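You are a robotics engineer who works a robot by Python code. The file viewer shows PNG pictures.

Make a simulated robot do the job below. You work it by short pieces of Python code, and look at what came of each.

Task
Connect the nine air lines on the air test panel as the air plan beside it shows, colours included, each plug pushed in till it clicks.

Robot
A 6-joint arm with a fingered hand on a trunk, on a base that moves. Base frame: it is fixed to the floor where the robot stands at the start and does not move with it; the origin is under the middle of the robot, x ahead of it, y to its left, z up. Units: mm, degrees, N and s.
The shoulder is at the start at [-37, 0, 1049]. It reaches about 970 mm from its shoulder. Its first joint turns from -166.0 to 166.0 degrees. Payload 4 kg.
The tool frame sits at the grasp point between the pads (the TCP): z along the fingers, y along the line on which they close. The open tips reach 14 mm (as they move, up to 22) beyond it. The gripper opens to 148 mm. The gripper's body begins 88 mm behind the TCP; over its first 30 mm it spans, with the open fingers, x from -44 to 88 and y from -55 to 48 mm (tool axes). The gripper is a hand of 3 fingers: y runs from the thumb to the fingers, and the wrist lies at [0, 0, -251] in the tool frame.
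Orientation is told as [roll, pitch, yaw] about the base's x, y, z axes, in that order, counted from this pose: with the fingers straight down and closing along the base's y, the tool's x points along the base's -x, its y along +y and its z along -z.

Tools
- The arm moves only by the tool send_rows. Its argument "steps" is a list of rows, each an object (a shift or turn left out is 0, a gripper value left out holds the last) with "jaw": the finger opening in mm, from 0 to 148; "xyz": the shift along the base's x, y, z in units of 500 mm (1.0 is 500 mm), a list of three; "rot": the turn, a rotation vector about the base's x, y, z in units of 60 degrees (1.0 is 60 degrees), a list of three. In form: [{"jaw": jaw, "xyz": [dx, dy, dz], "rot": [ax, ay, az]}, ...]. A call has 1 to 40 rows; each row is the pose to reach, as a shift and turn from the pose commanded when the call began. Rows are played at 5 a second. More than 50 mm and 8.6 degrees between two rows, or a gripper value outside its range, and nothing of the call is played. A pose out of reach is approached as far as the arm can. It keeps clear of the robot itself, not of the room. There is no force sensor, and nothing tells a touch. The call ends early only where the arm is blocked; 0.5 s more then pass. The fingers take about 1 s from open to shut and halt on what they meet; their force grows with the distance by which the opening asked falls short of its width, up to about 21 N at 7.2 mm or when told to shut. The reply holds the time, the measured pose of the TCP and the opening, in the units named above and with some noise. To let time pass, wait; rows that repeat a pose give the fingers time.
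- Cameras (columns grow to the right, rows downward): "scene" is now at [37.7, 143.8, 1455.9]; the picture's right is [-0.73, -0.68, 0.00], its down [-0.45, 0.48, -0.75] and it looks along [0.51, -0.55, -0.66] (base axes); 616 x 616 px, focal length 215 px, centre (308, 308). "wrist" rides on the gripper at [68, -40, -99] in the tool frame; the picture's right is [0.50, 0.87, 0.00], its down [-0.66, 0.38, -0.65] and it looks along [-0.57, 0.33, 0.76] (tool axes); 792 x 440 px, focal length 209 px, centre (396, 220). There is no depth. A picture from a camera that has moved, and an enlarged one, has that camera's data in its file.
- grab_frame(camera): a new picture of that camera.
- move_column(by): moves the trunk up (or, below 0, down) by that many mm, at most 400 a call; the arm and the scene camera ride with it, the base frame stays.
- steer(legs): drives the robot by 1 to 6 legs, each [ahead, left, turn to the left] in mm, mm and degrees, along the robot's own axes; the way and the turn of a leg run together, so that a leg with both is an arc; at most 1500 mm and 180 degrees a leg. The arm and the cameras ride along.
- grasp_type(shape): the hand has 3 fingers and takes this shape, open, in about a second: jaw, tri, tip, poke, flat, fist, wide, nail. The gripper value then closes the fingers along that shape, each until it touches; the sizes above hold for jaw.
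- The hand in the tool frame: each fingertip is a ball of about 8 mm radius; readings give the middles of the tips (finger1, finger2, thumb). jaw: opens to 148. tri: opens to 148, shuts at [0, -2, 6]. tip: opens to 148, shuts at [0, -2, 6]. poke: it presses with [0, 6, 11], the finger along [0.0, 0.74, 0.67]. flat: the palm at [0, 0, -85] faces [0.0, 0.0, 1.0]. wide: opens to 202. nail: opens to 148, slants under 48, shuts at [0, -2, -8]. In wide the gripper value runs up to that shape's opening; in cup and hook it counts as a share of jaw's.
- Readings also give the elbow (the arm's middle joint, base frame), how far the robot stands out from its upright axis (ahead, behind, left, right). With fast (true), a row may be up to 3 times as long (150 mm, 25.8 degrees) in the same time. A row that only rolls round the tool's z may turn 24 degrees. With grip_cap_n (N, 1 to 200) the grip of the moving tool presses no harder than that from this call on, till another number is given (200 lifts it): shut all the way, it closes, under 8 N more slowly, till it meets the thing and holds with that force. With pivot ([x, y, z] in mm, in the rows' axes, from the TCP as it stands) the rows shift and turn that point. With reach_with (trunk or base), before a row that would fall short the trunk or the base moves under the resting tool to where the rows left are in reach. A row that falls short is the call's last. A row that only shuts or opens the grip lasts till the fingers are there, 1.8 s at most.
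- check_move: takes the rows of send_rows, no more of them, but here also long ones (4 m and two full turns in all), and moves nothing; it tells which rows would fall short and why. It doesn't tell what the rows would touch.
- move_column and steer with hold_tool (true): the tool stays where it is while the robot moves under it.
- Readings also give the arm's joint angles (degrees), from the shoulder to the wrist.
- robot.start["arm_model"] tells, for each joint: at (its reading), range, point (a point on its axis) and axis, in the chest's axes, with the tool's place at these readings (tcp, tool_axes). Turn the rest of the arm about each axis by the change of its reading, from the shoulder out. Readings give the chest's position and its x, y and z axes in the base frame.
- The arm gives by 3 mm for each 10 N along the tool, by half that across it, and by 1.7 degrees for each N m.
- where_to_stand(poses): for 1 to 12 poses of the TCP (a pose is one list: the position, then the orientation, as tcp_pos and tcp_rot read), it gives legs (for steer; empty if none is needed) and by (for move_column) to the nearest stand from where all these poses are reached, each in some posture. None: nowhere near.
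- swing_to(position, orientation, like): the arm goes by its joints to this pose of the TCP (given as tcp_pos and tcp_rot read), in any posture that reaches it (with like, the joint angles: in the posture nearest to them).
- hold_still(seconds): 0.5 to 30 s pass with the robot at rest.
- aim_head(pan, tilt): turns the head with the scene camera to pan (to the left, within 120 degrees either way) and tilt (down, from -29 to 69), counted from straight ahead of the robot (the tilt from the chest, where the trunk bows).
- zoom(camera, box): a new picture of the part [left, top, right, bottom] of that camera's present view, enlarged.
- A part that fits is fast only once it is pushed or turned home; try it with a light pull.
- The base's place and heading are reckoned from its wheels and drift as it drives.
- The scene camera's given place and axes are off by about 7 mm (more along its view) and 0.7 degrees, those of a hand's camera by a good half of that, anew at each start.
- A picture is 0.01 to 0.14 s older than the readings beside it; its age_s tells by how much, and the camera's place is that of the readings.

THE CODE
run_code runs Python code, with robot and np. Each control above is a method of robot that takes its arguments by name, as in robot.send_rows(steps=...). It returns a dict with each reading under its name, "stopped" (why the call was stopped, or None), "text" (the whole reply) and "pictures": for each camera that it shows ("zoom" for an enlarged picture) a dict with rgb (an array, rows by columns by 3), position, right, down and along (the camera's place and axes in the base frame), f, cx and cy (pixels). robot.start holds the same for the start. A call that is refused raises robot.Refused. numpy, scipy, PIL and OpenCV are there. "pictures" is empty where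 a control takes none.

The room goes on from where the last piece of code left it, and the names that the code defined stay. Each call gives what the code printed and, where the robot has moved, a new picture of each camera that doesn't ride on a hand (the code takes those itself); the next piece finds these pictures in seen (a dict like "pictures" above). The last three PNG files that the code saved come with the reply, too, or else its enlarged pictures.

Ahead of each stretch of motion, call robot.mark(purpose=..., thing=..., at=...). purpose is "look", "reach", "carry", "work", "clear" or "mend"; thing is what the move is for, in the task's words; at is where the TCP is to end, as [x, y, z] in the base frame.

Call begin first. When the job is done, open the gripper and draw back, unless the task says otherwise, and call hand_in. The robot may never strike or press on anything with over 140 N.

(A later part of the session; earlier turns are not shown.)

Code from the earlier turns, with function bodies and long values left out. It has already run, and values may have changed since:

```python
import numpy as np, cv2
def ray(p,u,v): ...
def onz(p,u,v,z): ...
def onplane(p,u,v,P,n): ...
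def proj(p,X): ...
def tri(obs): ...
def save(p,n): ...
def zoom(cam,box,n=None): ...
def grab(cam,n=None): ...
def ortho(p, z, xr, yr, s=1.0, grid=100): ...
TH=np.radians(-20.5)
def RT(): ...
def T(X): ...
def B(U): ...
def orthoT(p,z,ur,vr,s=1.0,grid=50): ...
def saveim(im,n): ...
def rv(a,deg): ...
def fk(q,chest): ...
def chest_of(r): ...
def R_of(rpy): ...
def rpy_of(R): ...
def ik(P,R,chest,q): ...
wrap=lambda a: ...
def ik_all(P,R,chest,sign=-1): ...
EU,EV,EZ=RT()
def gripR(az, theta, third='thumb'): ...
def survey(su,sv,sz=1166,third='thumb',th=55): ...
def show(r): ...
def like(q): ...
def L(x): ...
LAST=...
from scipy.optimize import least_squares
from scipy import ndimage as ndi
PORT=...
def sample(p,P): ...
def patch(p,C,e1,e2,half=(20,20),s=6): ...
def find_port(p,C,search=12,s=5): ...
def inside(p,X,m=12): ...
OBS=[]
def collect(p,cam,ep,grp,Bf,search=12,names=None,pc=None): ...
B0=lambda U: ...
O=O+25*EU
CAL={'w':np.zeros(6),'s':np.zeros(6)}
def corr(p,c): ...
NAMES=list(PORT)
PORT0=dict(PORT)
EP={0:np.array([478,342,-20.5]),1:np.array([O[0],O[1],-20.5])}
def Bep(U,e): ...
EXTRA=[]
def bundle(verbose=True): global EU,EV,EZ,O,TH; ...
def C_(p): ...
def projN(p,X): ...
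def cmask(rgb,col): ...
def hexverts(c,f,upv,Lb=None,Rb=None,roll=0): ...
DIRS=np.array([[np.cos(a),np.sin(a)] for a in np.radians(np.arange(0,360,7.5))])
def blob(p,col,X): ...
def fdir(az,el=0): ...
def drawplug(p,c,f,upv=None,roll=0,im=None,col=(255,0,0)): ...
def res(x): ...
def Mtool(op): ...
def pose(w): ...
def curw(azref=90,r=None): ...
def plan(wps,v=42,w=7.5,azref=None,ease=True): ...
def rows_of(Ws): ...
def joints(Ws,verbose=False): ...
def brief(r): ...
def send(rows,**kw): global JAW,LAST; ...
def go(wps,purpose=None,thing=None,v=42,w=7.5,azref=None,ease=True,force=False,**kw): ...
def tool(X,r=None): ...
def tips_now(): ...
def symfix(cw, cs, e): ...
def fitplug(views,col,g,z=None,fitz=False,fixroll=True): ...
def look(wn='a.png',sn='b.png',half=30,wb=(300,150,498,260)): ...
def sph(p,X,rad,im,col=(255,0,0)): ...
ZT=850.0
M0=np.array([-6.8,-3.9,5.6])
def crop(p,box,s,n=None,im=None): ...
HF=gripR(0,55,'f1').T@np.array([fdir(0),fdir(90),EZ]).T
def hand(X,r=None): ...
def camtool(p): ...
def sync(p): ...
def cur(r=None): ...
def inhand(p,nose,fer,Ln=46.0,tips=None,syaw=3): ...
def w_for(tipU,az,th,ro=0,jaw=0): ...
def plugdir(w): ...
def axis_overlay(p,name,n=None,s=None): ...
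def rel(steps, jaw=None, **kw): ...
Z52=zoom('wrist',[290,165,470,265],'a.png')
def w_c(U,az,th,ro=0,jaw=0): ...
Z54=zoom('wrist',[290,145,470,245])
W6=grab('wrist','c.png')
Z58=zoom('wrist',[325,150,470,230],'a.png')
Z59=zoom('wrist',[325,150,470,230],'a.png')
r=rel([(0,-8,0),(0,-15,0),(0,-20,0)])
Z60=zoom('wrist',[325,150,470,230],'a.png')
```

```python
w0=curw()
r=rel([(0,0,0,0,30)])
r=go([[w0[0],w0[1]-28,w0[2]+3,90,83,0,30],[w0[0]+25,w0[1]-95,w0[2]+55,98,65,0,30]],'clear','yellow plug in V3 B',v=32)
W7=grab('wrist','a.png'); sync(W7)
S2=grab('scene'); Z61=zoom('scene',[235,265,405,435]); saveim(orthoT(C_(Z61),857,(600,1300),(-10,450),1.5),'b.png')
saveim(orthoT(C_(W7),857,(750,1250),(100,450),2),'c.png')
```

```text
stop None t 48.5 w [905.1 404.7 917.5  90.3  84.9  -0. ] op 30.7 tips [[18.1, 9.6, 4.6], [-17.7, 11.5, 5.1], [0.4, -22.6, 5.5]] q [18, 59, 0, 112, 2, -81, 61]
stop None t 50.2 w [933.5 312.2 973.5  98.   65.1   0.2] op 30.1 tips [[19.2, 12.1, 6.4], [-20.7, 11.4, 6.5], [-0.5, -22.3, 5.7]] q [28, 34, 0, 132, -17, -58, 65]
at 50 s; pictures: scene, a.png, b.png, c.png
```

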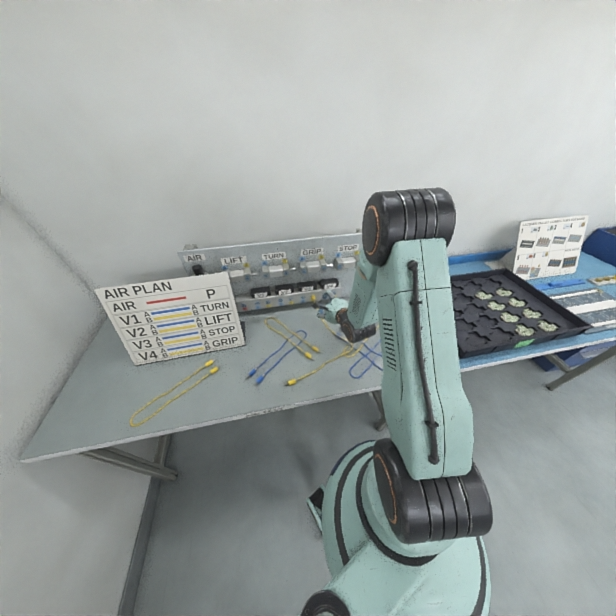

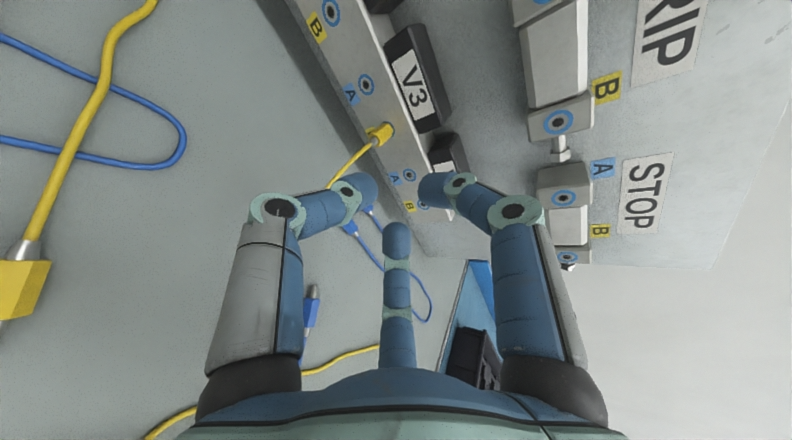

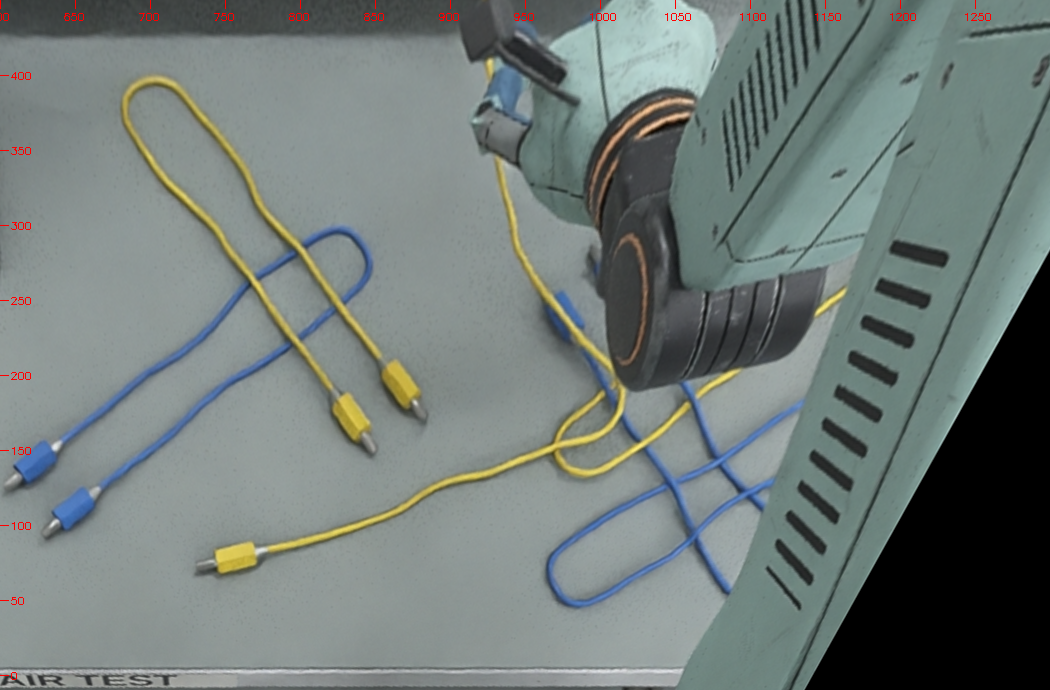

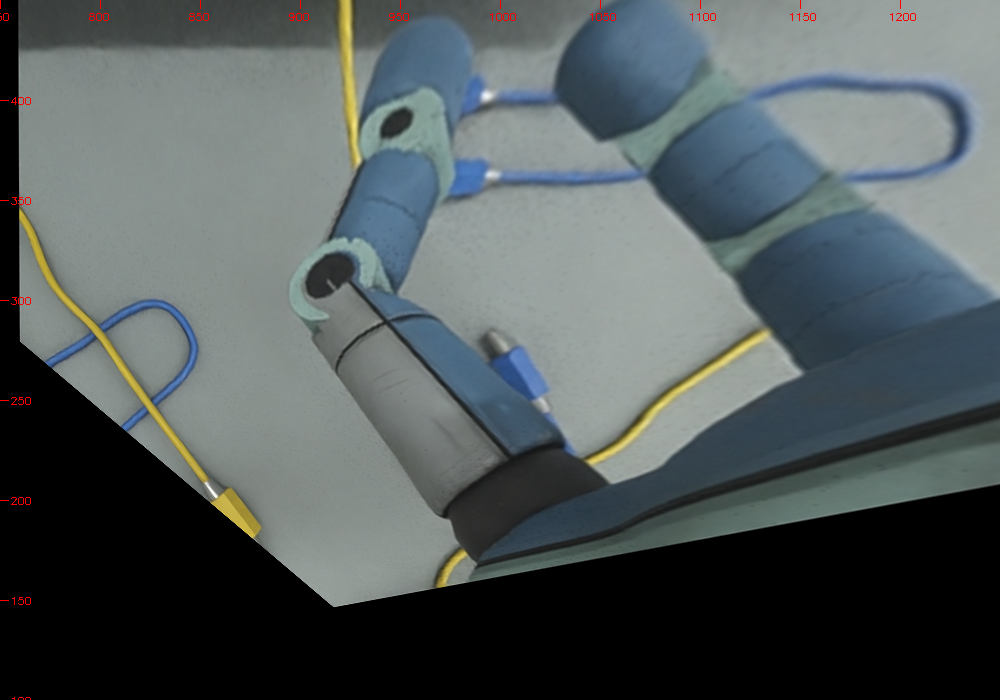

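```python
Z62=zoom('wrist',[300,60,480,230],'a.png'); Z63=zoom('wrist',[490,90,660,230])
for z in (Z62,Z63): print(collect(z,'w',1,'w7',B,pc=C_(z),search=5,names=['V3A','V4A','GB','SA','V2B']))
print(collect(W6,'w',1,'w6',B,pc=C_(W6),search=5,names=['V2B','V3A','V4A','GB']),collect(Z54,'w',1,'w6',B,pc=C_(Z54),search=5,names=['V4A']),collect(Z52,'w',1,'w5b',B,pc=C_(Z52),search=5,names=['V4A','V4B']))
import inspect
def bundle(verbose=True):
    global O,TH,EU,EV,EZ
    eps=sorted(EP); grps=sorted({o['grp'] for o in OBS}); gi={g:i for i,g in enumerate(grps)}; nN=len(NAMES)
    U0=np.array([PORT0[k] for k in NAMES],float); up=np.array([PORT0[k][2]>1000 for k in NAMES])
    def unpack(x):
        cw,cs=x[:6],x[6:12]; zl,zu,dv=x[12:15]; i=15
        dU=x[i:i+3*nN].reshape(-1,3); i+=3*nN
        e={k:x[i+3*j:i+3*j+3] for j,k in enumerate(eps)}; i+=3*len(eps)
        gn=x[i:].reshape(-1,6)
        U=U0+dU; U[:,2]+=np.where(up,zu,zl); U[:,1]+=np.where(up,dv,0)
        return cw,cs,U,dU,e,gn,dv
    keys={}
    for o in OBS: keys.setdefault((o['grp'],o['p']['f'],o['p']['cx'],o['p']['cy']),[]).append(o)
    pre=[(os_[0],np.array([NAMES.index(o['name']) for o in os_]),np.array([o['px'] for o in os_])) for os_ in keys.values()]
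    sU=np.array([[3,0.1,0.1] if k!='AIR' else [20,20,40] for k in NAMES])
    def res(x,raw=False):
        cw,cs,U,dU,e,gn,dv=unpack(x); r=[]
        XX={}
        for k,ee in e.items():
            t=np.radians(ee[2]); XX[k]=U@np.array([[np.sin(t),-np.cos(t),0],[np.cos(t),np.sin(t),0],[0,0,1]])+[ee[0],ee[1],0]
        for o,ix,px in pre:
            pc=corr(o['p'],(cw if o['cam']=='w' else cs)+gn[gi[o['grp']]]); X=XX[o['ep']][ix]
            sg=np.hypot(0.1*pc['f']/((X-pc['position'])@pc['along']),0.3)
            r.append(((projN(pc,X)-px)/sg[:,None]).ravel())
        if raw: return np.concatenate(r)
        r+=[cw/np.array([3,3,3,.3,.3,.3]),cs/np.array([5,5,7,.5,.5,.5]),(dU/sU).ravel(),[dv/1.0],(gn/np.array([.6,.6,.6,.12,.12,.12])).ravel()]
        for f in EXTRA: r.append(f(cw,cs,e))
        return np.concatenate(r)
    x0=np.r_[CAL['w'],CAL['s'],np.zeros(3+3*nN),np.concatenate([EP[k] for k in eps]),np.zeros(6*len(grps))]
    s=least_squares(res,x0,loss='soft_l1',f_scale=2)
    cw,cs,U,dU,e,gn,dv=unpack(s.x)
    CAL['w'],CAL['s']=cw.copy(),cs.copy()
    for k in eps: EP[k]=e[k].copy()
    for k,u in zip(NAMES,U): PORT[k]=tuple(u)
    c=EP[eps[-1]]; O=np.array([c[0],c[1],0]); TH=np.radians(c[2]); EU,EV,EZ=RT()
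    sd=np.sqrt(np.diag(np.linalg.inv(s.jac.T@s.jac)))
    if verbose:
        print('rms',np.sqrt(np.mean(res(s.x,True)**2)).round(2),'n',len(OBS),'grp rms',np.sqrt((gn[:,:3]**2).mean()).round(2),np.sqrt((gn[:,3:]**2).mean()).round(3))
        print('w',np.round(cw,2).tolist(),'sd',np.round(sd[:6],2).tolist()); print('s',np.round(cs,2).tolist())
        print({k:np.round(v,2).tolist() for k,v in EP.items()},np.round(PORT['V3A'],1),np.round(PORT['GA'],1))
bundle()
ZP=857.5
def dvec(az): return np.array([np.cos(np.radians(az)),np.sin(np.radians(az))])
def hoverw(g,back=55,up=49,th=55,daz=0):
    return [*(np.array(g[:2])-5.5*dvec(g[2])-back*dvec(g[2]+daz)),ZT+up,g[2]+daz,th,0,27]
def measure(g,col,n='a.png'):
    W=grab('wrist'); c=proj(C_(W),B([g[0],g[1],ZP])); c=np.clip(c,[90,50],[702,390])
    p=zoom('wrist',[c[0]-90,c[1]-50,c[0]+90,c[1]+50]); sync(p); q=C_(p)
    x,e=fitplug([q],col,g[:3],z=ZP); print('plug',x,e)
    saveim(drawplug(q,B([x[0],x[1],x[3]]),fdir(x[2])),n); return x[:3],p
g=(1005,264,120)
r=go([hoverw(g)],'reach','blue air line plug',v=35)
g,p=measure(g,'b')
W8=grab('wrist','b.png')
```

```text
[('V3A', [0.1, 1.1], 0.84, 0.7), ('V4A', [-0.6, 1.2], 0.83, 0.69)]
[('GB', [-0.9, -0.1], 0.86, 0.73), ('SA', [-1.4, 0.0], 0.85, 0.73)]
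[('V3A', [-1.3, -1.6], 0.81, 0.7), ('V4A', [-1.3, -1.8], 0.7, 0.67), ('GB', [-1.5, -2.2], 0.8, 0.52)] [('V4A', [-1.2, -1.6], 0.85, 0.65)] [('V4A', [-0.8, -0.7], 0.81, 0.53), ('V4B', [-0.7, -0.7], 0.78, 0.41)]
rms 0.13 n 82 grp rms 0.28 0.041
w [-1.21, 0.47, -0.08, 0.14, 0.29, -0.04] sd [0.47, 0.74, 0.86, 0.1, 0.09, 0.11]
s [-1.79, -2.86, -4.97, -0.15, -0.19, -0.06]
{0: [480.32, 343.27, -20.34], 1: [480.59, 331.95, -20.62]} [862.8 422.  926.1] [ 869.8  421.8 1065.7]
stop None t 51.9 w [1033.8  209.4  899.3  119.9   54.9    0. ] op 27.1 tips [[19.6, 10.8, 6.3], [-18.1, 11.5, 5.7], [-0.5, -22.3, 5.7]] q [55, 43, 0, 128, -70, -56, 69]
plug [1007.4  263.   120.6  857.5] 0.69
at 52 s; pictures: scene, a.png, b.png
```

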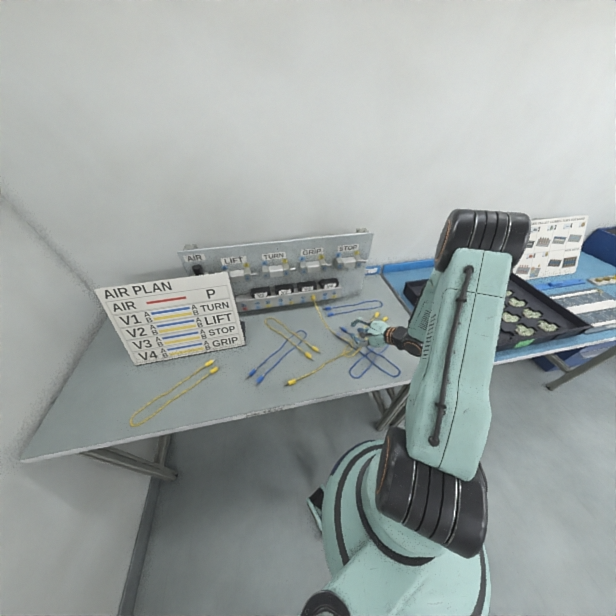

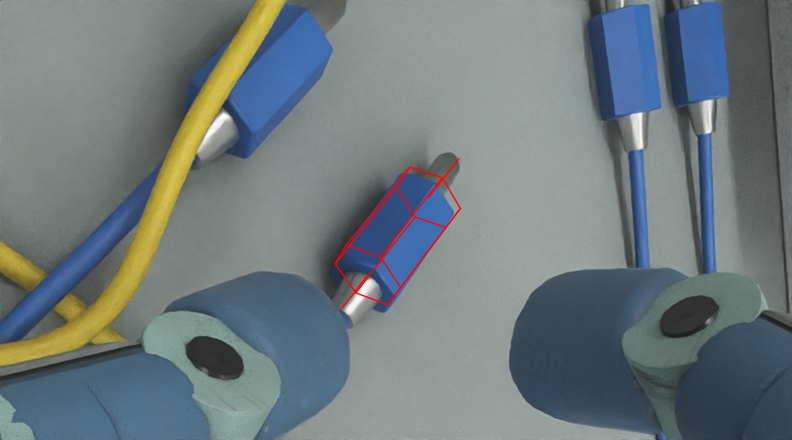

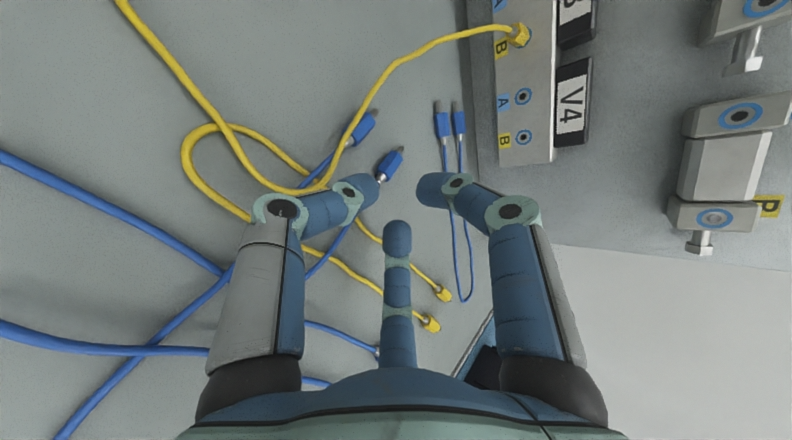

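```python
def cmask(rgb,col):
    a=cv2.GaussianBlur(rgb,(0,0),0.8).astype('f4'); R_,G_,B_=a[...,0],a[...,1],a[...,2]
    if col=='y': return ((R_-B_)/(R_+B_+10)>0.25)&((G_-B_)/(G_+B_+10)>0.2)
    if col=='b': return ((B_-R_)/(R_+B_+10)>0.33)&((B_-G_)/(G_+B_+10)>0.17)
    if col=='r': return (R_-G_)/(R_+G_+10)>0.25
def blob(p,col,X):
    m=cmask(p['rgb'],col).astype('u1'); d=(X-p['position'])@p['along']; sc=p['f']/d
    k=max(3,int(sc*7)|1); mo=cv2.morphologyEx(m,cv2.MORPH_OPEN,cv2.getStructuringElement(cv2.MORPH_ELLIPSE,(k,k)))
    n,lab,st,cen=cv2.connectedComponentsWithStats(mo)
    c=proj(p,X)
    if n<2: return None
    i=1+np.argmin(np.linalg.norm(cen[1:]-c,axis=1))
    k2=max(3,int(sc*9)|1)
    gm=((cv2.dilate((lab==i).astype('u1'),cv2.getStructuringElement(cv2.MORPH_ELLIPSE,(k2,k2)))>0)&(m>0)).astype('u1')
    n2,l2=cv2.connectedComponents(gm); j=np.bincount(l2[lab==i]).argmax()
    ys,xs=np.nonzero(l2==j); P=np.stack([xs+.5,ys+.5],1)
    return (P@DIRS.T).max(0)+0.3,sc
q=C_(p); x,e=fitplug([q],'b',g,z=ZP); print(x,e)
im=drawplug(q,B([x[0],x[1],x[3]]),fdir(x[2])); m_=cmask(p['rgb'],'b'); im2=p['rgb'].copy(); im2[m_]=(255,0,255)
saveim(np.hstack([cv2.resize(i[130:340,300:500],None,fx=2.5,fy=2.5,interpolation=cv2.INTER_CUBIC) for i in (im,im2)]),'a.png')
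```

```text
[1008.2  261.8  122.9  857.5] 0.58
at 52 s; pictures: a.png
```

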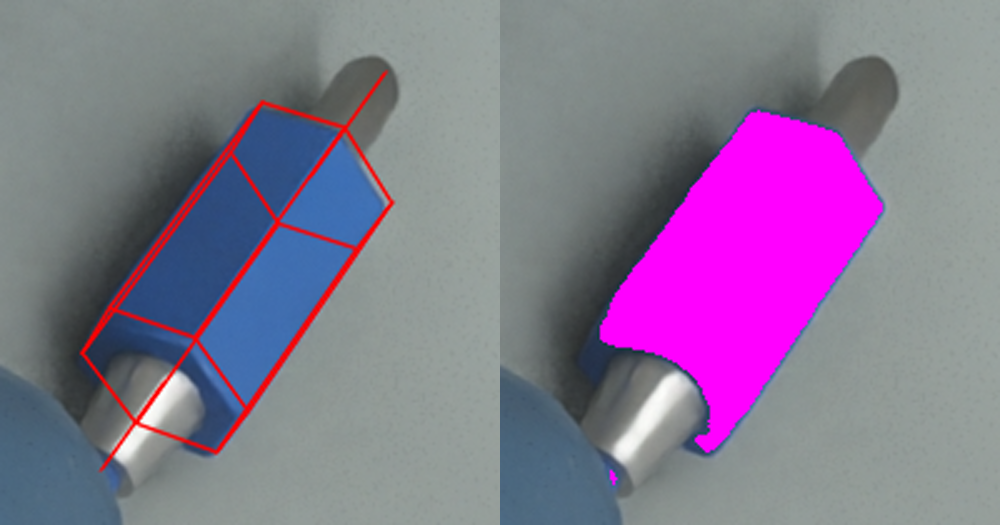

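```python
def fitplug(views,col,g,z=None,fitz=False):
    z=z or ZP
    H=[blob(p,col,B([g[0],g[1],z])) for p in views]; Wt=[]
    for p in views:
        c=B([g[0],g[1],z]); b=proj(p,c-10*fdir(g[2]))-proj(p,c); b/=np.linalg.norm(b); Wt.append(np.where(DIRS@b>0.25,0.25,1))
    def res(x):
        r=[]
        for p,(h,sc),w in zip(views,H,Wt):
            V=projN(p,hexverts(B([x[0],x[1],x[3]]),fdir(x[2]),EZ)); e=((V@DIRS.T).max(0)-0.25*sc-h)/sc; r+=list(np.where(e>0,e*w,e))
        return np.r_[r,(x[3]-z)*(0.01 if fitz else 30)]
    s=least_squares(res,[*g[:3],z],loss='soft_l1',f_scale=0.3); return s.x,round(float(np.std(s.fun)),2)
x,e=fitplug([q],'b',g); print(x,e); g=x[:3]
def pick(g,thing,back=5.5,zc=7.5,th=55,daz=0,cap=7,purpose='reach',op=27):
    m=np.array(g[:2])-back*dvec(g[2]); a=g[2]+daz
    go([[*(m-14*dvec(a)),ZT+27,a,th,0,op],[*(m-1*dvec(a)),ZT+15,a,th,0,op],[*m,ZT+zc,a,th,0,op]],purpose,thing,v=16)
    send([dict(jaw=0)],grip_cap_n=cap)
    robot.mark(purpose='carry',thing=thing,at=L(cur()[0]+[0,0,22]))
    r=send([dict(jaw=0,xyz=[0,0,z/500]) for z in (0,0.3,0.8,1.5,2.4,3.6,5.5,9,15,24)])
    p=zoom('wrist',[325,150,470,240],'a.png'); sync(p); return p
p=pick(g,'blue air line plug')
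c=proj(C_(seen['scene']),cur()[0]+cur()[1]@M0); ps=zoom('scene',[c[0]-50,c[1]-50,c[0]+50,c[1]+50]); crop(ps,(230,230,390,390),4,'b.png');
```

```text
[1008.5  261.2  123.1  857.5] 0.22
stop None t 53.6 w [1011.6  258.2  859.9  123.2   55.3    0.5] op 27.3 tips [[19.6, 10.8, 6.3], [-16.9, 12.5, 6.0], [0.0, -20.6, 5.2]] q [50, 50, 0, 119, -68, -56, 71]
stop None t 54.3 w [1010.9  256.3  859.8  123.3   55.1    0.5] op 14.8 tips [[11.1, 7.0, 5.9], [-14.0, 10.2, 6.6], [0.8, -16.0, 6.1]] q [50, 50, 0, 119, -68, -55, 71]
stop None t 56.8 w [1012.9  258.2  881.1  123.2   55.     0.3] op 8.9 tips [[1.4, -0.5, 4.5], [-11.7, 7.0, 5.1], [0.3, -12.2, 5.0]] q [50, 47, 0, 120, -70, -54, 73]
at 57 s; pictures: scene, a.png, b.png
```

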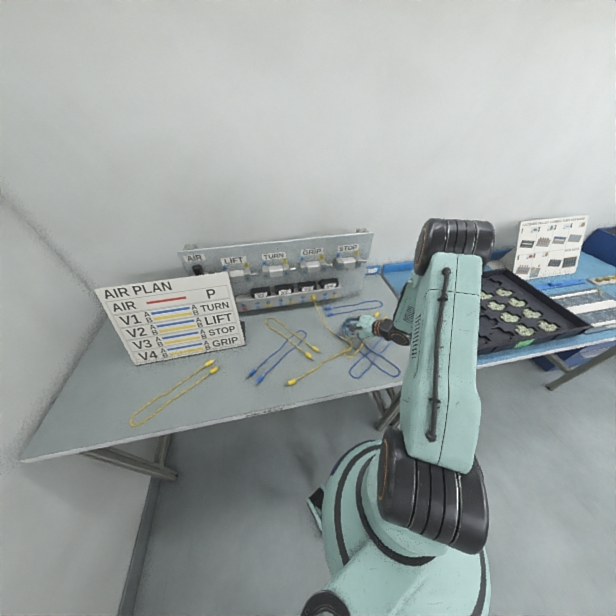

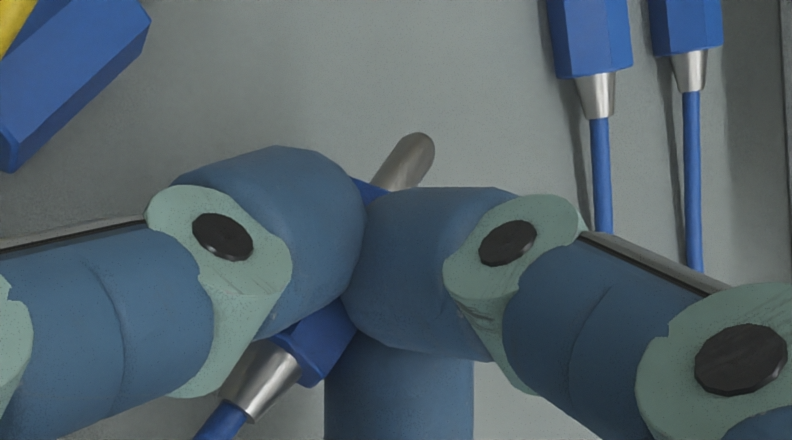

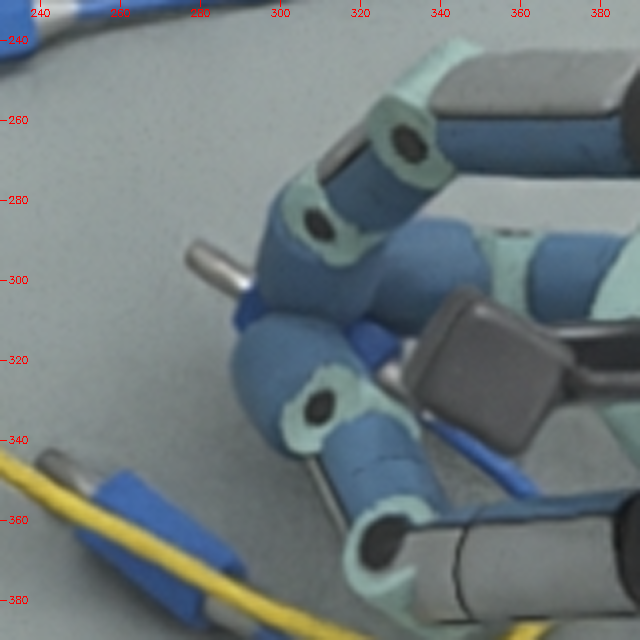

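```python
a_,b_=inhand(p,(415,152),(232,412))
pu,pv,pz=PORT['V3A']
r=go([[985,275,945,115,55,0,0],[910,320,975,98,53,0,0],[872,355,955,91,51,0,0],[pu,pv-48,pz+2,90,50,0,0]],'carry','blue air line plug',v=30,w=6.5)
WB=[325,145,470,235]
def lookin(name,n='a.png'):
    p=zoom('wrist',WB); sync(p); X,im=axis_overlay(p,name); print('w',curw(),'port off',T(X)-PORT[name])
    crop(p,(180,0,620,440),2,n,im); return p,X
p,X=lookin('V3A')
```

```text
nose [26.4  2.  -2.9] fer [-19.5  -0.6  -6. ] yaw 3.3 pitch 3.9 [0.2 0.3 1.1]
stop None t 59.4 w [863.6 373.3 927.9  90.   50.1   0.1] op 0.2 tips [[4.5, 4.4, 6.3], [-8.5, 2.9, 7.2], [-0.7, -6.6, 5.4]] q [13, 38, 0, 114, 10, -28, 57]
w [864.  372.7 928.   90.   50.1   0. ] port off [ 1.  -0.  -0.1]
at 59 s; pictures: scene, a.png
```

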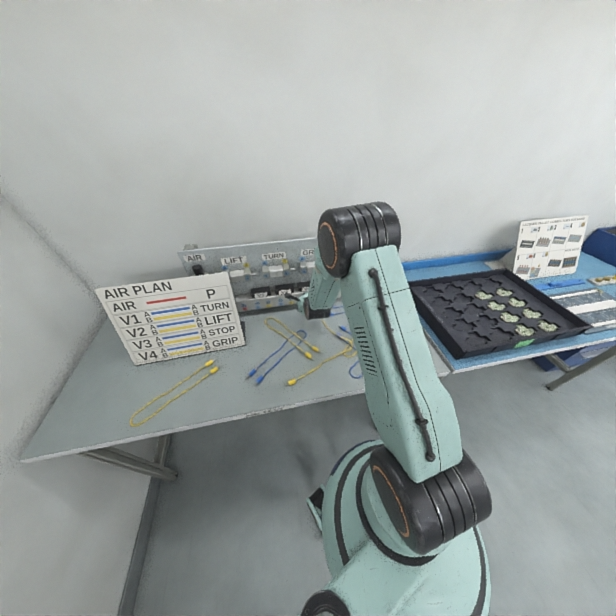

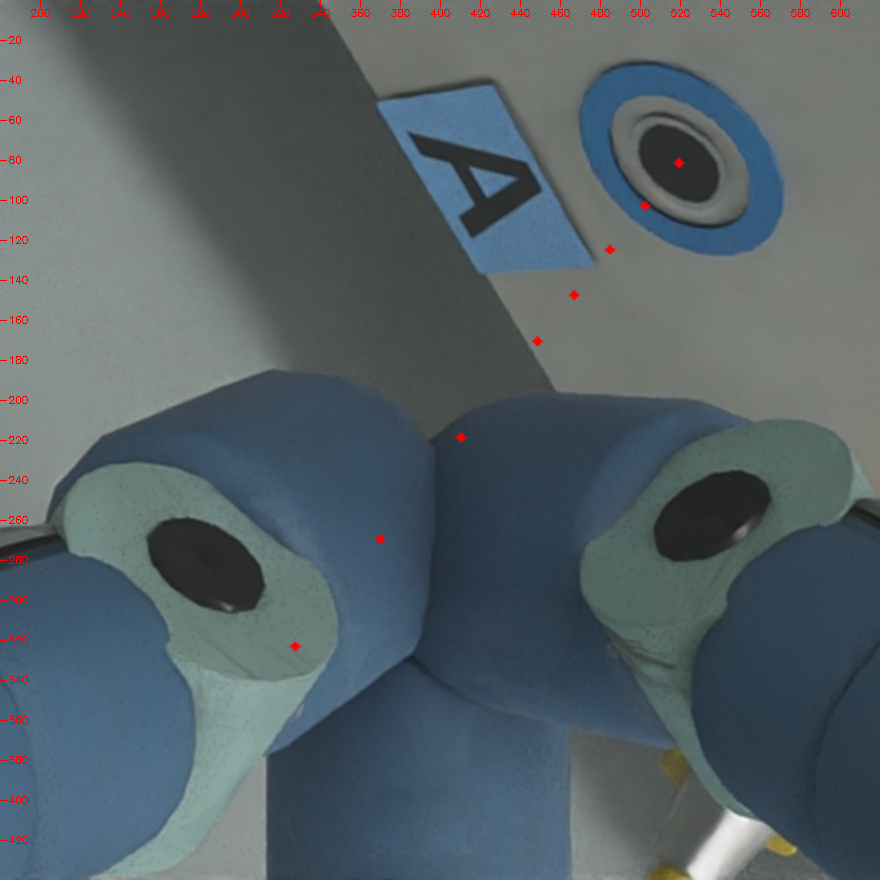

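```python
W9=grab('wrist','a.png')
Z64=zoom('scene',[285,275,405,395],'b.png')
```

```text
at 59 s; pictures: a.png, b.png
```

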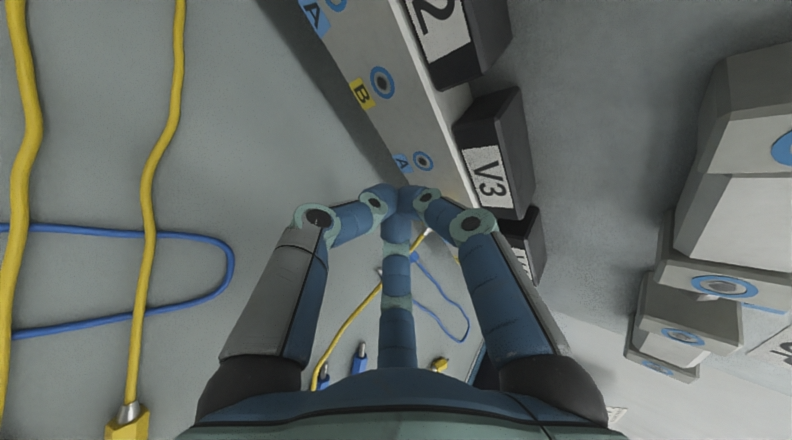

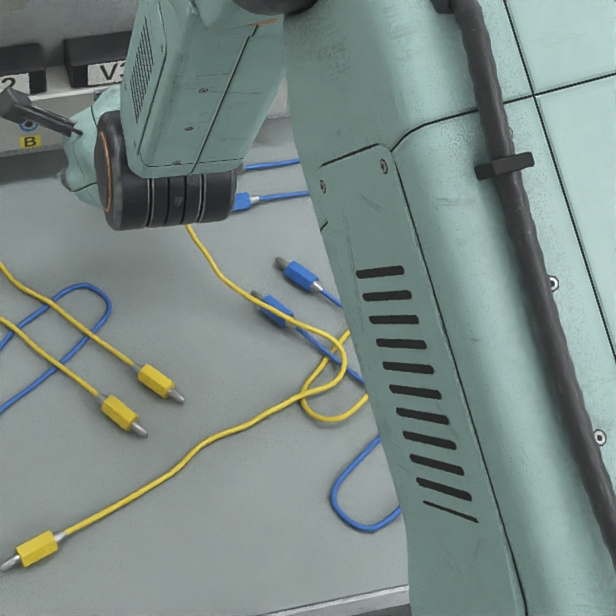

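```python
x,e=fitplug([C_(Z64)],'b',(1005,264,120)); print(x,e); g=x[:3]
r=go([[880,345,965,93,52,0,10],[960,280,965,108,54,0,27],hoverw(g)],'mend','blue air line plug',v=42)
g,p=measure(g,'b')
```

```text
[1007.8  266.2  122.6  857.5] 0.36
stop None t 61.6 w [1037.3  214.8  898.   122.3   55.     0.2] op 27.6 tips [[19.3, 10.4, 6.2], [-19.3, 10.0, 5.2], [0.3, -21.0, 6.0]] q [56, 44, 0, 126, -74, -56, 71]
plug [1007.   268.9  121.8  857.5] 0.22
at 62 s; pictures: scene, a.png
```

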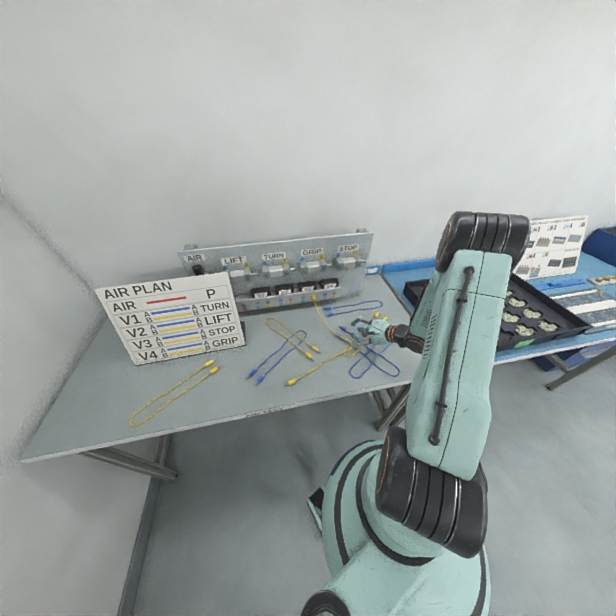

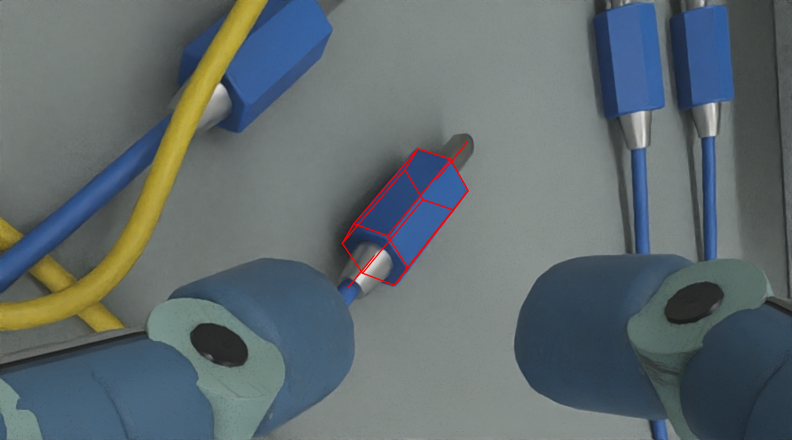

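```python
def tipsH(r=None):
    r=r or LAST; t=[HF.T@(np.array(x)-M0) for x in r['fingertips']]
    print('   f1',t[0],'pinch mid',(t[1]+t[2])/2,'width %.1f'%np.linalg.norm(t[1]-t[2]))
m=np.array(g[:2])-5.5*dvec(g[2]); a=g[2]
go([[*(m-14*dvec(a)),ZT+27,a,55,0,27],[*(m-1*dvec(a)),ZT+15,a,55,0,27],[*m,ZT+6.5,a,55,0,27]],'mend','blue air line plug',v=16)
send([dict(jaw=10)],grip_cap_n=6); tipsH()
send([dict(jaw=10,xyz=[0,0,z/500]) for z in (0,0.3,0.8)]); tipsH()
p1=zoom('wrist',WB,'b.png')
robot.mark(purpose='carry',thing='blue air line plug',at=L(cur()[0]+[0,0,22]))
send([dict(jaw=10,xyz=[0,0,z/500]) for z in (0.7,1.6,2.8,4.5,8,14,22)]); tipsH()
p=zoom('wrist',WB,'a.png'); sync(p)
```

```text
stop None t 63.2 w [1010.4  262.1  861.   121.9   55.5   -0.2] op 27.6 tips [[19.3, 10.4, 6.2], [-18.4, 11.6, 5.6], [-1.0, -18.6, 4.5]] q [49, 50, 0, 119, -66, -56, 70]
stop None t 63.9 w [1011.5  263.1  859.1  121.9   55.4   -0.1] op 15.3 tips [[10.4, 7.7, 5.7], [-13.8, 10.0, 6.0], [-0.6, -14.3, 4.6]] q [49, 51, 0, 119, -66, -55, 70]
   f1 [12.  -1.4 16.9] pinch mid [ 0.1 -1.7  0.6] width 27.7
stop None t 64.7 w [1011.7  263.5  858.7  121.9   55.3   -0.2] op 12.4 tips [[6.2, 2.8, 2.7], [-11.4, 11.0, 5.8], [-0.3, -12.9, 4.9]] q [49, 51, 0, 119, -66, -55, 70]
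   f1 [ 6.   0.7 13.6] pinch mid [ 1.1 -2.1  2. ] width 26.4
stop None t 66.6 w [1012.7  263.4  878.7  121.9   55.2   -0.2] op 11.4 tips [[8.5, 5.0, 4.1], [-11.1, 10.0, 6.2], [0.4, -15.3, 7.2]] q [49, 47, 0, 120, -67, -54, 72]
   f1 [ 8.9 -0.1 15.4] pinch mid [ 2.  -0.4  0.9] width 27.8
at 67 s; pictures: scene, b.png, a.png
```

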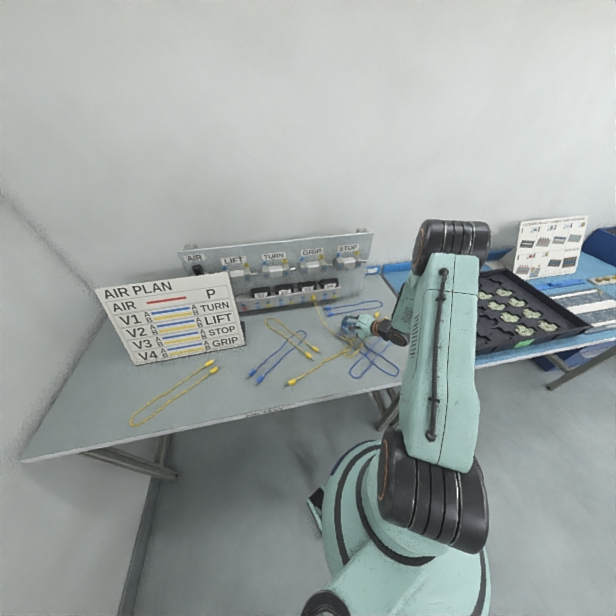

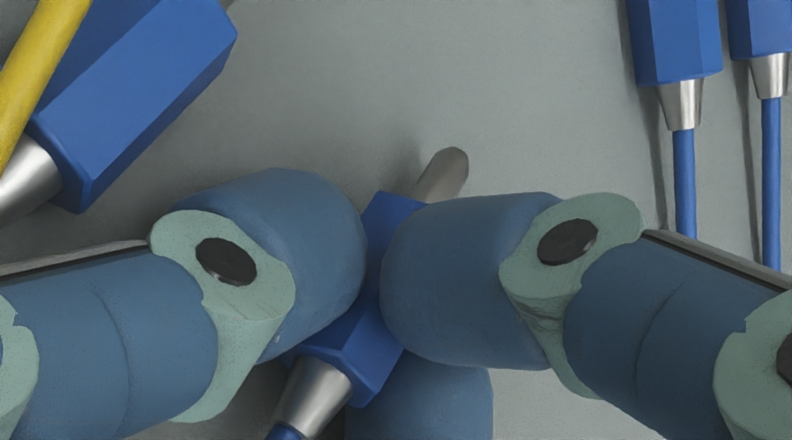

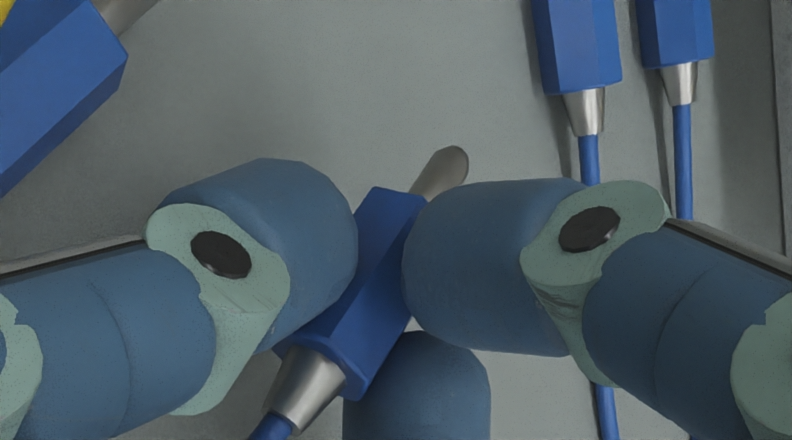

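```python
a_,b_=inhand(p,(447,167),(283,418))
pu,pv,pz=PORT['V3A']
r=go([[985,278,945,115,55,0,10],[910,320,975,98,53,0,10],[872,355,955,91,51,0,10],[pu,pv-46,pz,90,50,0,10]],'carry','blue air line plug',v=30,w=6.5); tipsH()
p,X=lookin('V3A')
```

```text
nose [29.8  0.5  0.2] fer [-16.2   0.2   2. ] yaw 0.4 pitch -2.3 [0.  0.  0.1]
stop None t 69.0 w [862.3 375.5 926.   90.4  49.9   0.1] op 10.2 tips [[11.2, 6.2, 4.8], [-10.8, 5.3, 5.5], [-0.4, -13.0, 5.6]] q [13, 39, 0, 114, 10, -28, 57]
   f1 [11.2  0.3 17.4] pinch mid [0.6 0.6 0.9] width 21.0
w [863.2 374.  925.2  90.3  49.8  -0.1] port off [-0.4 -0.  -1.9]
at 69 s; pictures: scene, a.png
```

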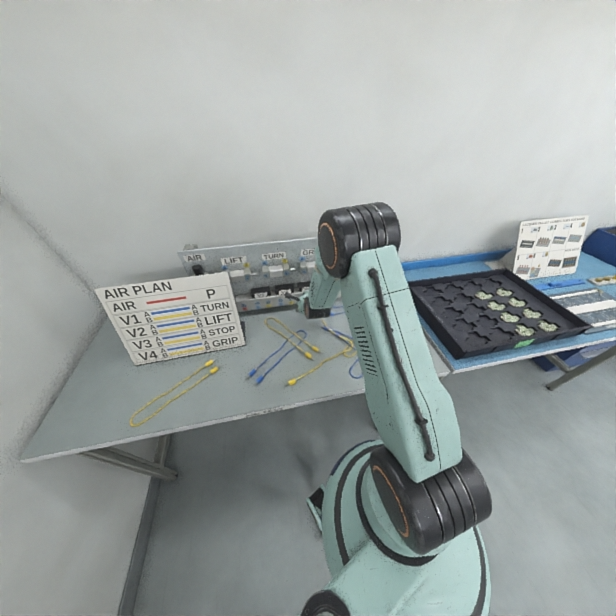

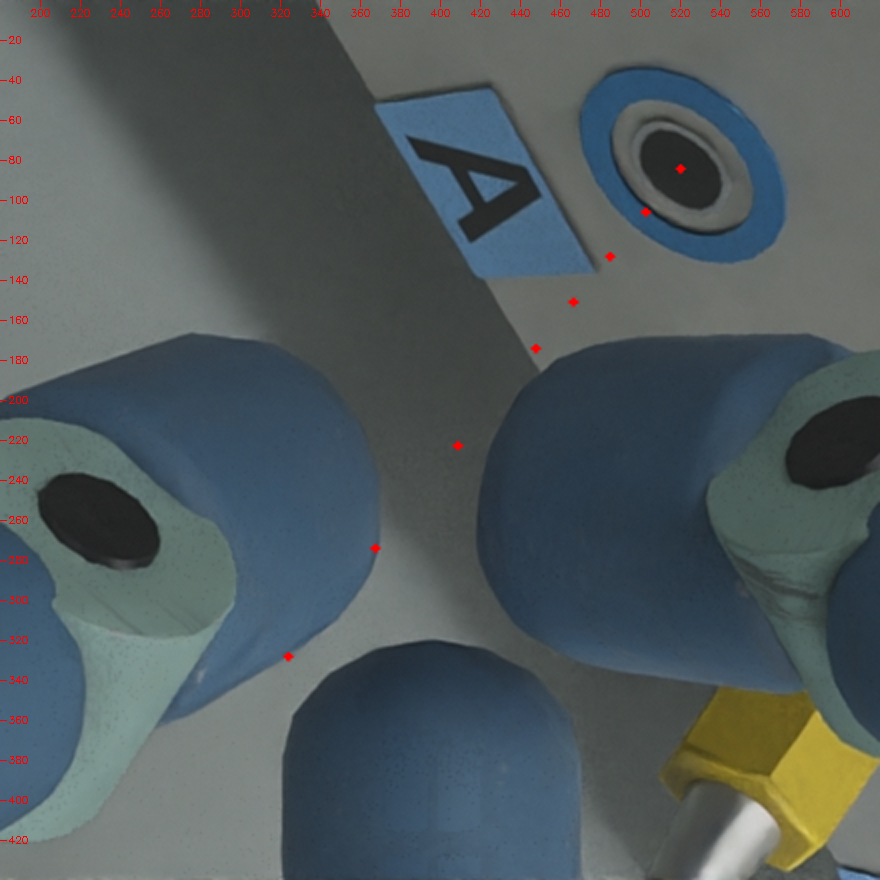

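```python
W9=grab('wrist','a.png')
Z64=zoom('scene',[285,275,405,395],'b.png')
```

```text
at 69 s; pictures: a.png, b.png
```

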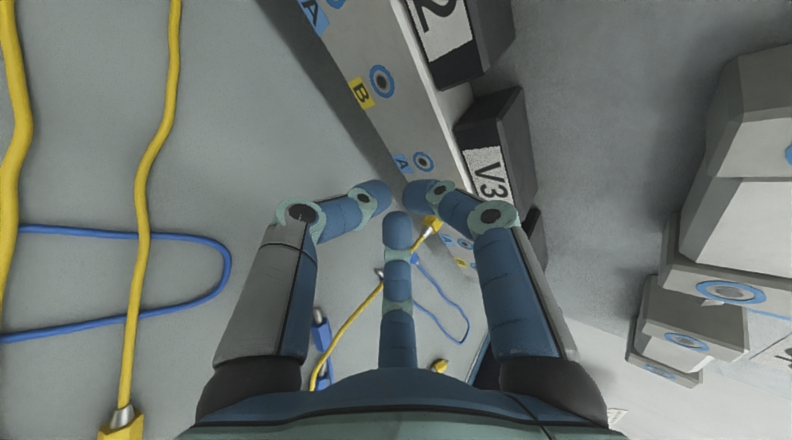

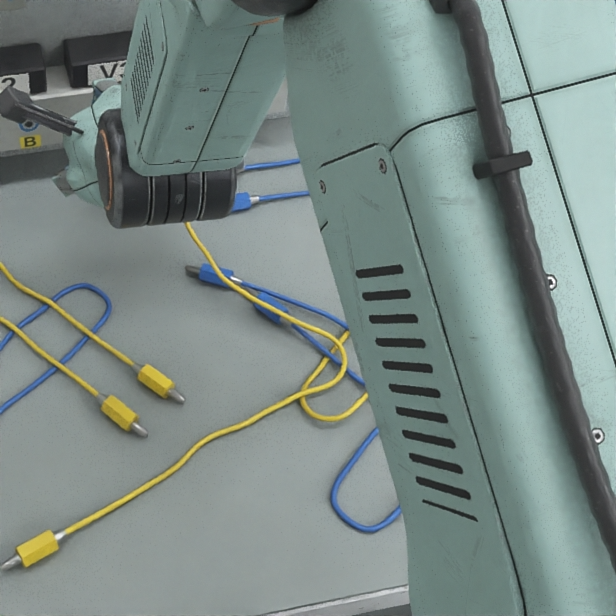

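```python
saveim(orthoT(C_(Z64),857.5,(860,1080),(150,400),3.5,20),'a.png')
Z65=zoom('wrist',[270,230,470,400],'b.png')
def trace(p,col):
    m=cmask(p['rgb'],col); dt=ndi.distance_transform_edt(m); ridge=(dt>=ndi.maximum_filter(dt,3)-0.3)&m
    return ridge
# yellow hose: scene points matched to the hand camera's yellow mask along each ray
q1=C_(Z64); q2=C_(Z65); D=ndi.distance_transform_edt(~trace(Z65,'y'))
for px in [(190,230),(200,250),(213,270),(228,283),(245,295),(265,305),(285,318)]:
    zs=np.arange(850,935,0.5); P=np.array([onz(q1,*px,z) for z in zs]); uv=projN(q2,P)
    ok=(uv[:,0]>0)&(uv[:,0]<791)&(uv[:,1]>0)&(uv[:,1]<439)
    dd=np.where(ok,D[np.clip(uv[:,1],0,439).astype(int),np.clip(uv[:,0],0,791).astype(int)],99); i=dd.argmin(); print(px,T(P[i]),dd[i])
```

```text
(190, 230) [920.2 303.3 895. ] 0.0
(200, 250) [923.6 283.4 892. ] 1.0
(213, 270) [930.5 267.  884.5] 0.0
(228, 283) [941.9 260.6 873. ] 0.0
(245, 295) [956.9 258.4 856.5] 1.0
(265, 305) [971.9 250.  850. ] 14.7648230602334
(285, 318) [983.9 234.1 850. ] 19.924858845171276
at 69 s; pictures: a.png, b.png
```

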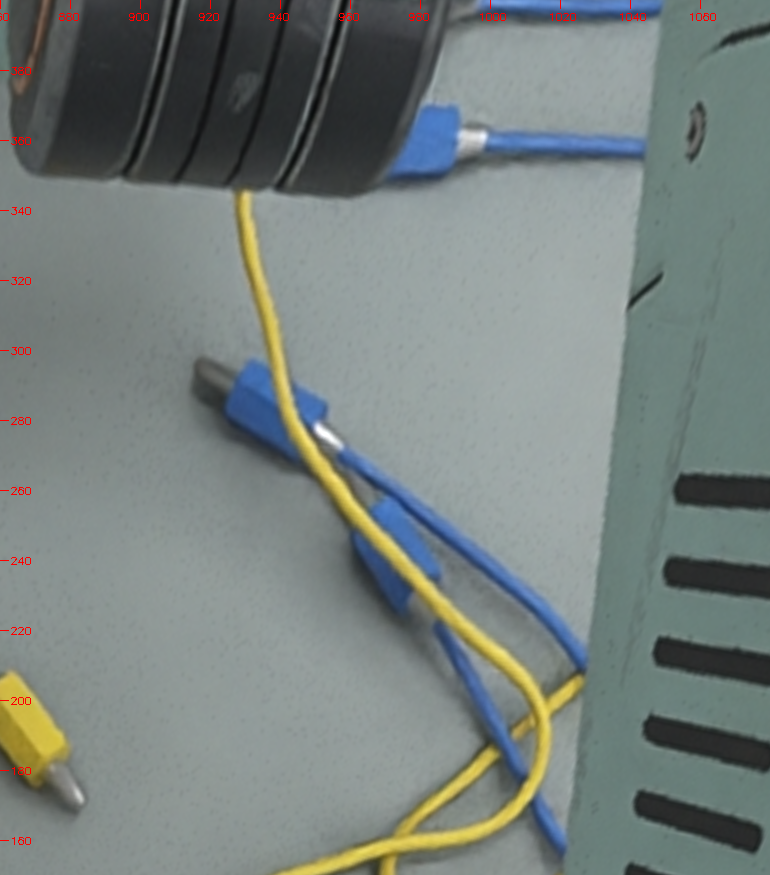

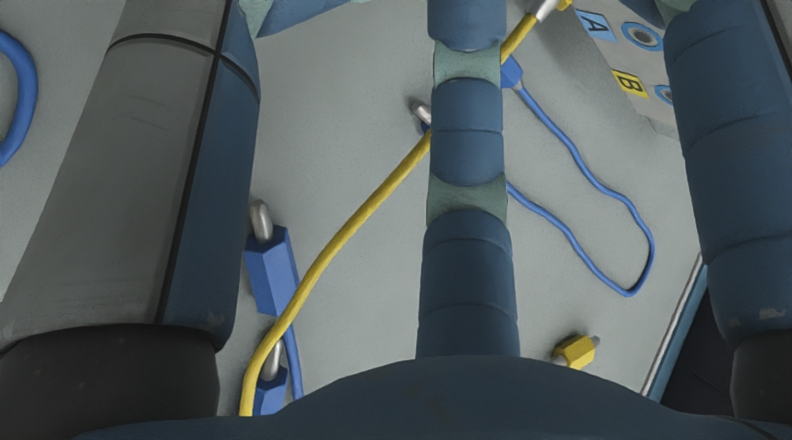

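```python
g=(939,283,147)
r=go([[885,345,965,98,52,0,15],[950,290,960,125,54,0,27],hoverw(g,back=50,up=55)],'mend','blue air line plug',v=42)
g,p=measure(g,'b')
W9=grab('wrist','b.png')
```

```text
stop None t 71.5 w [986.6 252.9 904.5 146.5  55.1   0.1] op 28.2 tips [[19.3, 11.0, 5.4], [-18.0, 9.7, 6.1], [-0.2, -21.4, 6.4]] q [50, 47, 0, 109, -99, -60, 85]
plug [938.8 282.9 145.1 857.5] 0.54
at 71 s; pictures: scene, a.png, b.png
```

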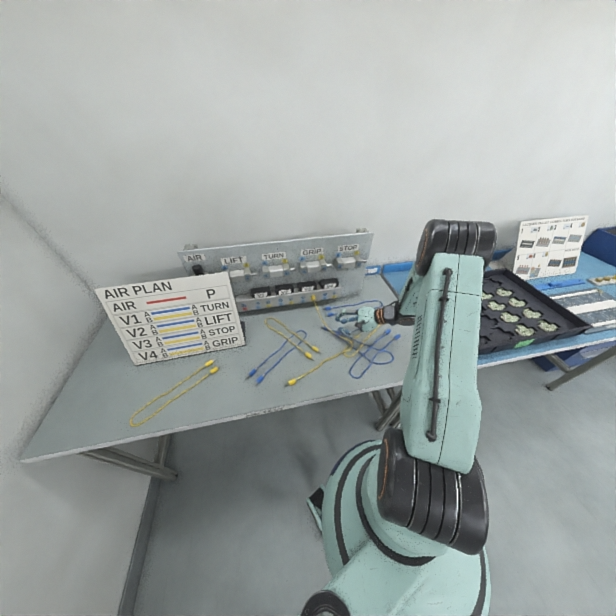

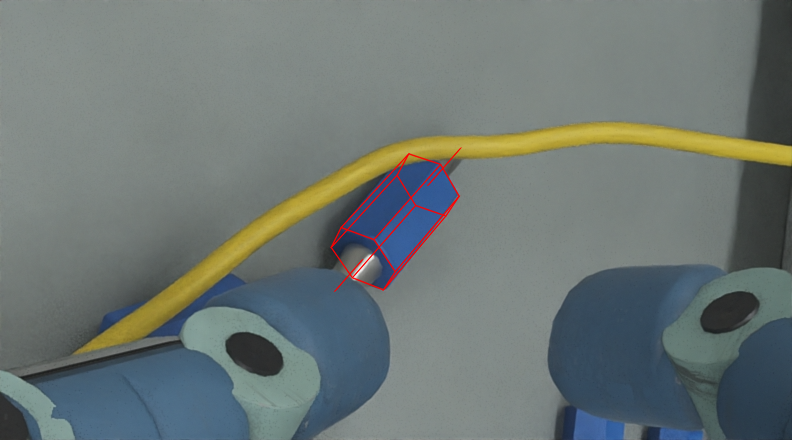

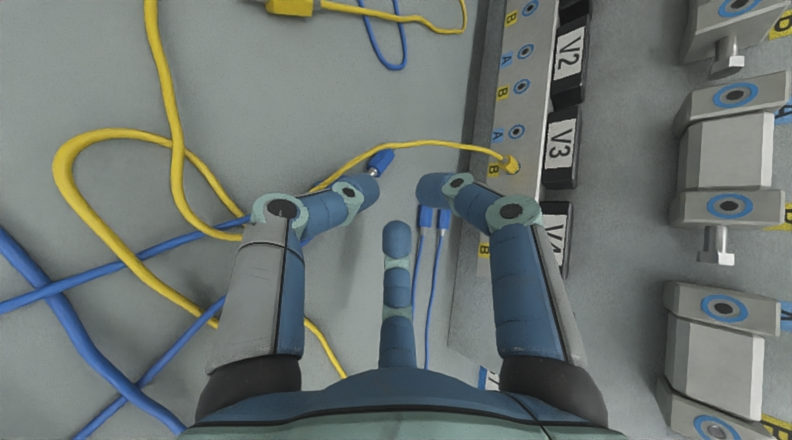

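```python
g=np.array([938.8,282.9,146]); a=g[2]; m=g[:2]-5.5*dvec(a); F,Lf=dvec(a),dvec(a+90)
go([[*(m-32*F-20*Lf),ZT+28,a,55,0,27],[*(m-8*F-8*Lf),ZT+26,a,55,0,27],[*(m+8*F+18*Lf),ZT+26,a,55,0,27],[*(m+1*F+3*Lf),ZT+24,a,55,0,27],[*m,ZT+16,a,55,0,27],[*m,ZT+6.5,a,55,0,27]],'mend','blue air line plug',v=18)
p1=zoom('wrist',[270,120,500,260],'b.png')
send([dict(jaw=10)],grip_cap_n=6); tipsH()
robot.mark(purpose='carry',thing='blue air line plug',at=L(cur()[0]+[0,0,14]))
send([dict(jaw=10,xyz=[0,0,z/500]) for z in (0,0.3,0.8,1.5,2.4,3.6,5.5,9,15)]); tipsH()
p=zoom('wrist',WB,'a.png'); sync(p)
```

```text
stop None t 73.7 w [941.6 279.  859.1 146.5  55.3   0.2] op 27.9 tips [[19.3, 11.0, 5.4], [-17.8, 10.5, 5.7], [0.0, -20.7, 4.6]] q [44, 53, 0, 106, -91, -57, 82]
stop None t 74.4 w [942.1 279.3 858.5 146.4  55.2   0.4] op 17.5 tips [[12.1, 8.0, 6.6], [-14.1, 9.7, 5.8], [-0.8, -15.8, 5.5]] q [44, 53, 0, 106, -91, -57, 82]
   f1 [13.6 -0.9 17.7] pinch mid [-0.  -1.1 -0.1] width 28.8
stop None t 76.7 w [941.5 279.5 872.1 146.4  55.    0.1] op 13.9 tips [[9.5, 5.3, 4.2], [-11.8, 10.3, 5.3], [-0.4, -14.5, 5.8]] q [44, 52, 0, 106, -92, -57, 83]
   f1 [ 9.6  0.2 16.1] pinch mid [ 0.8 -1.2  1.3] width 27.3
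at 77 s; pictures: scene, b.png, a.png
```

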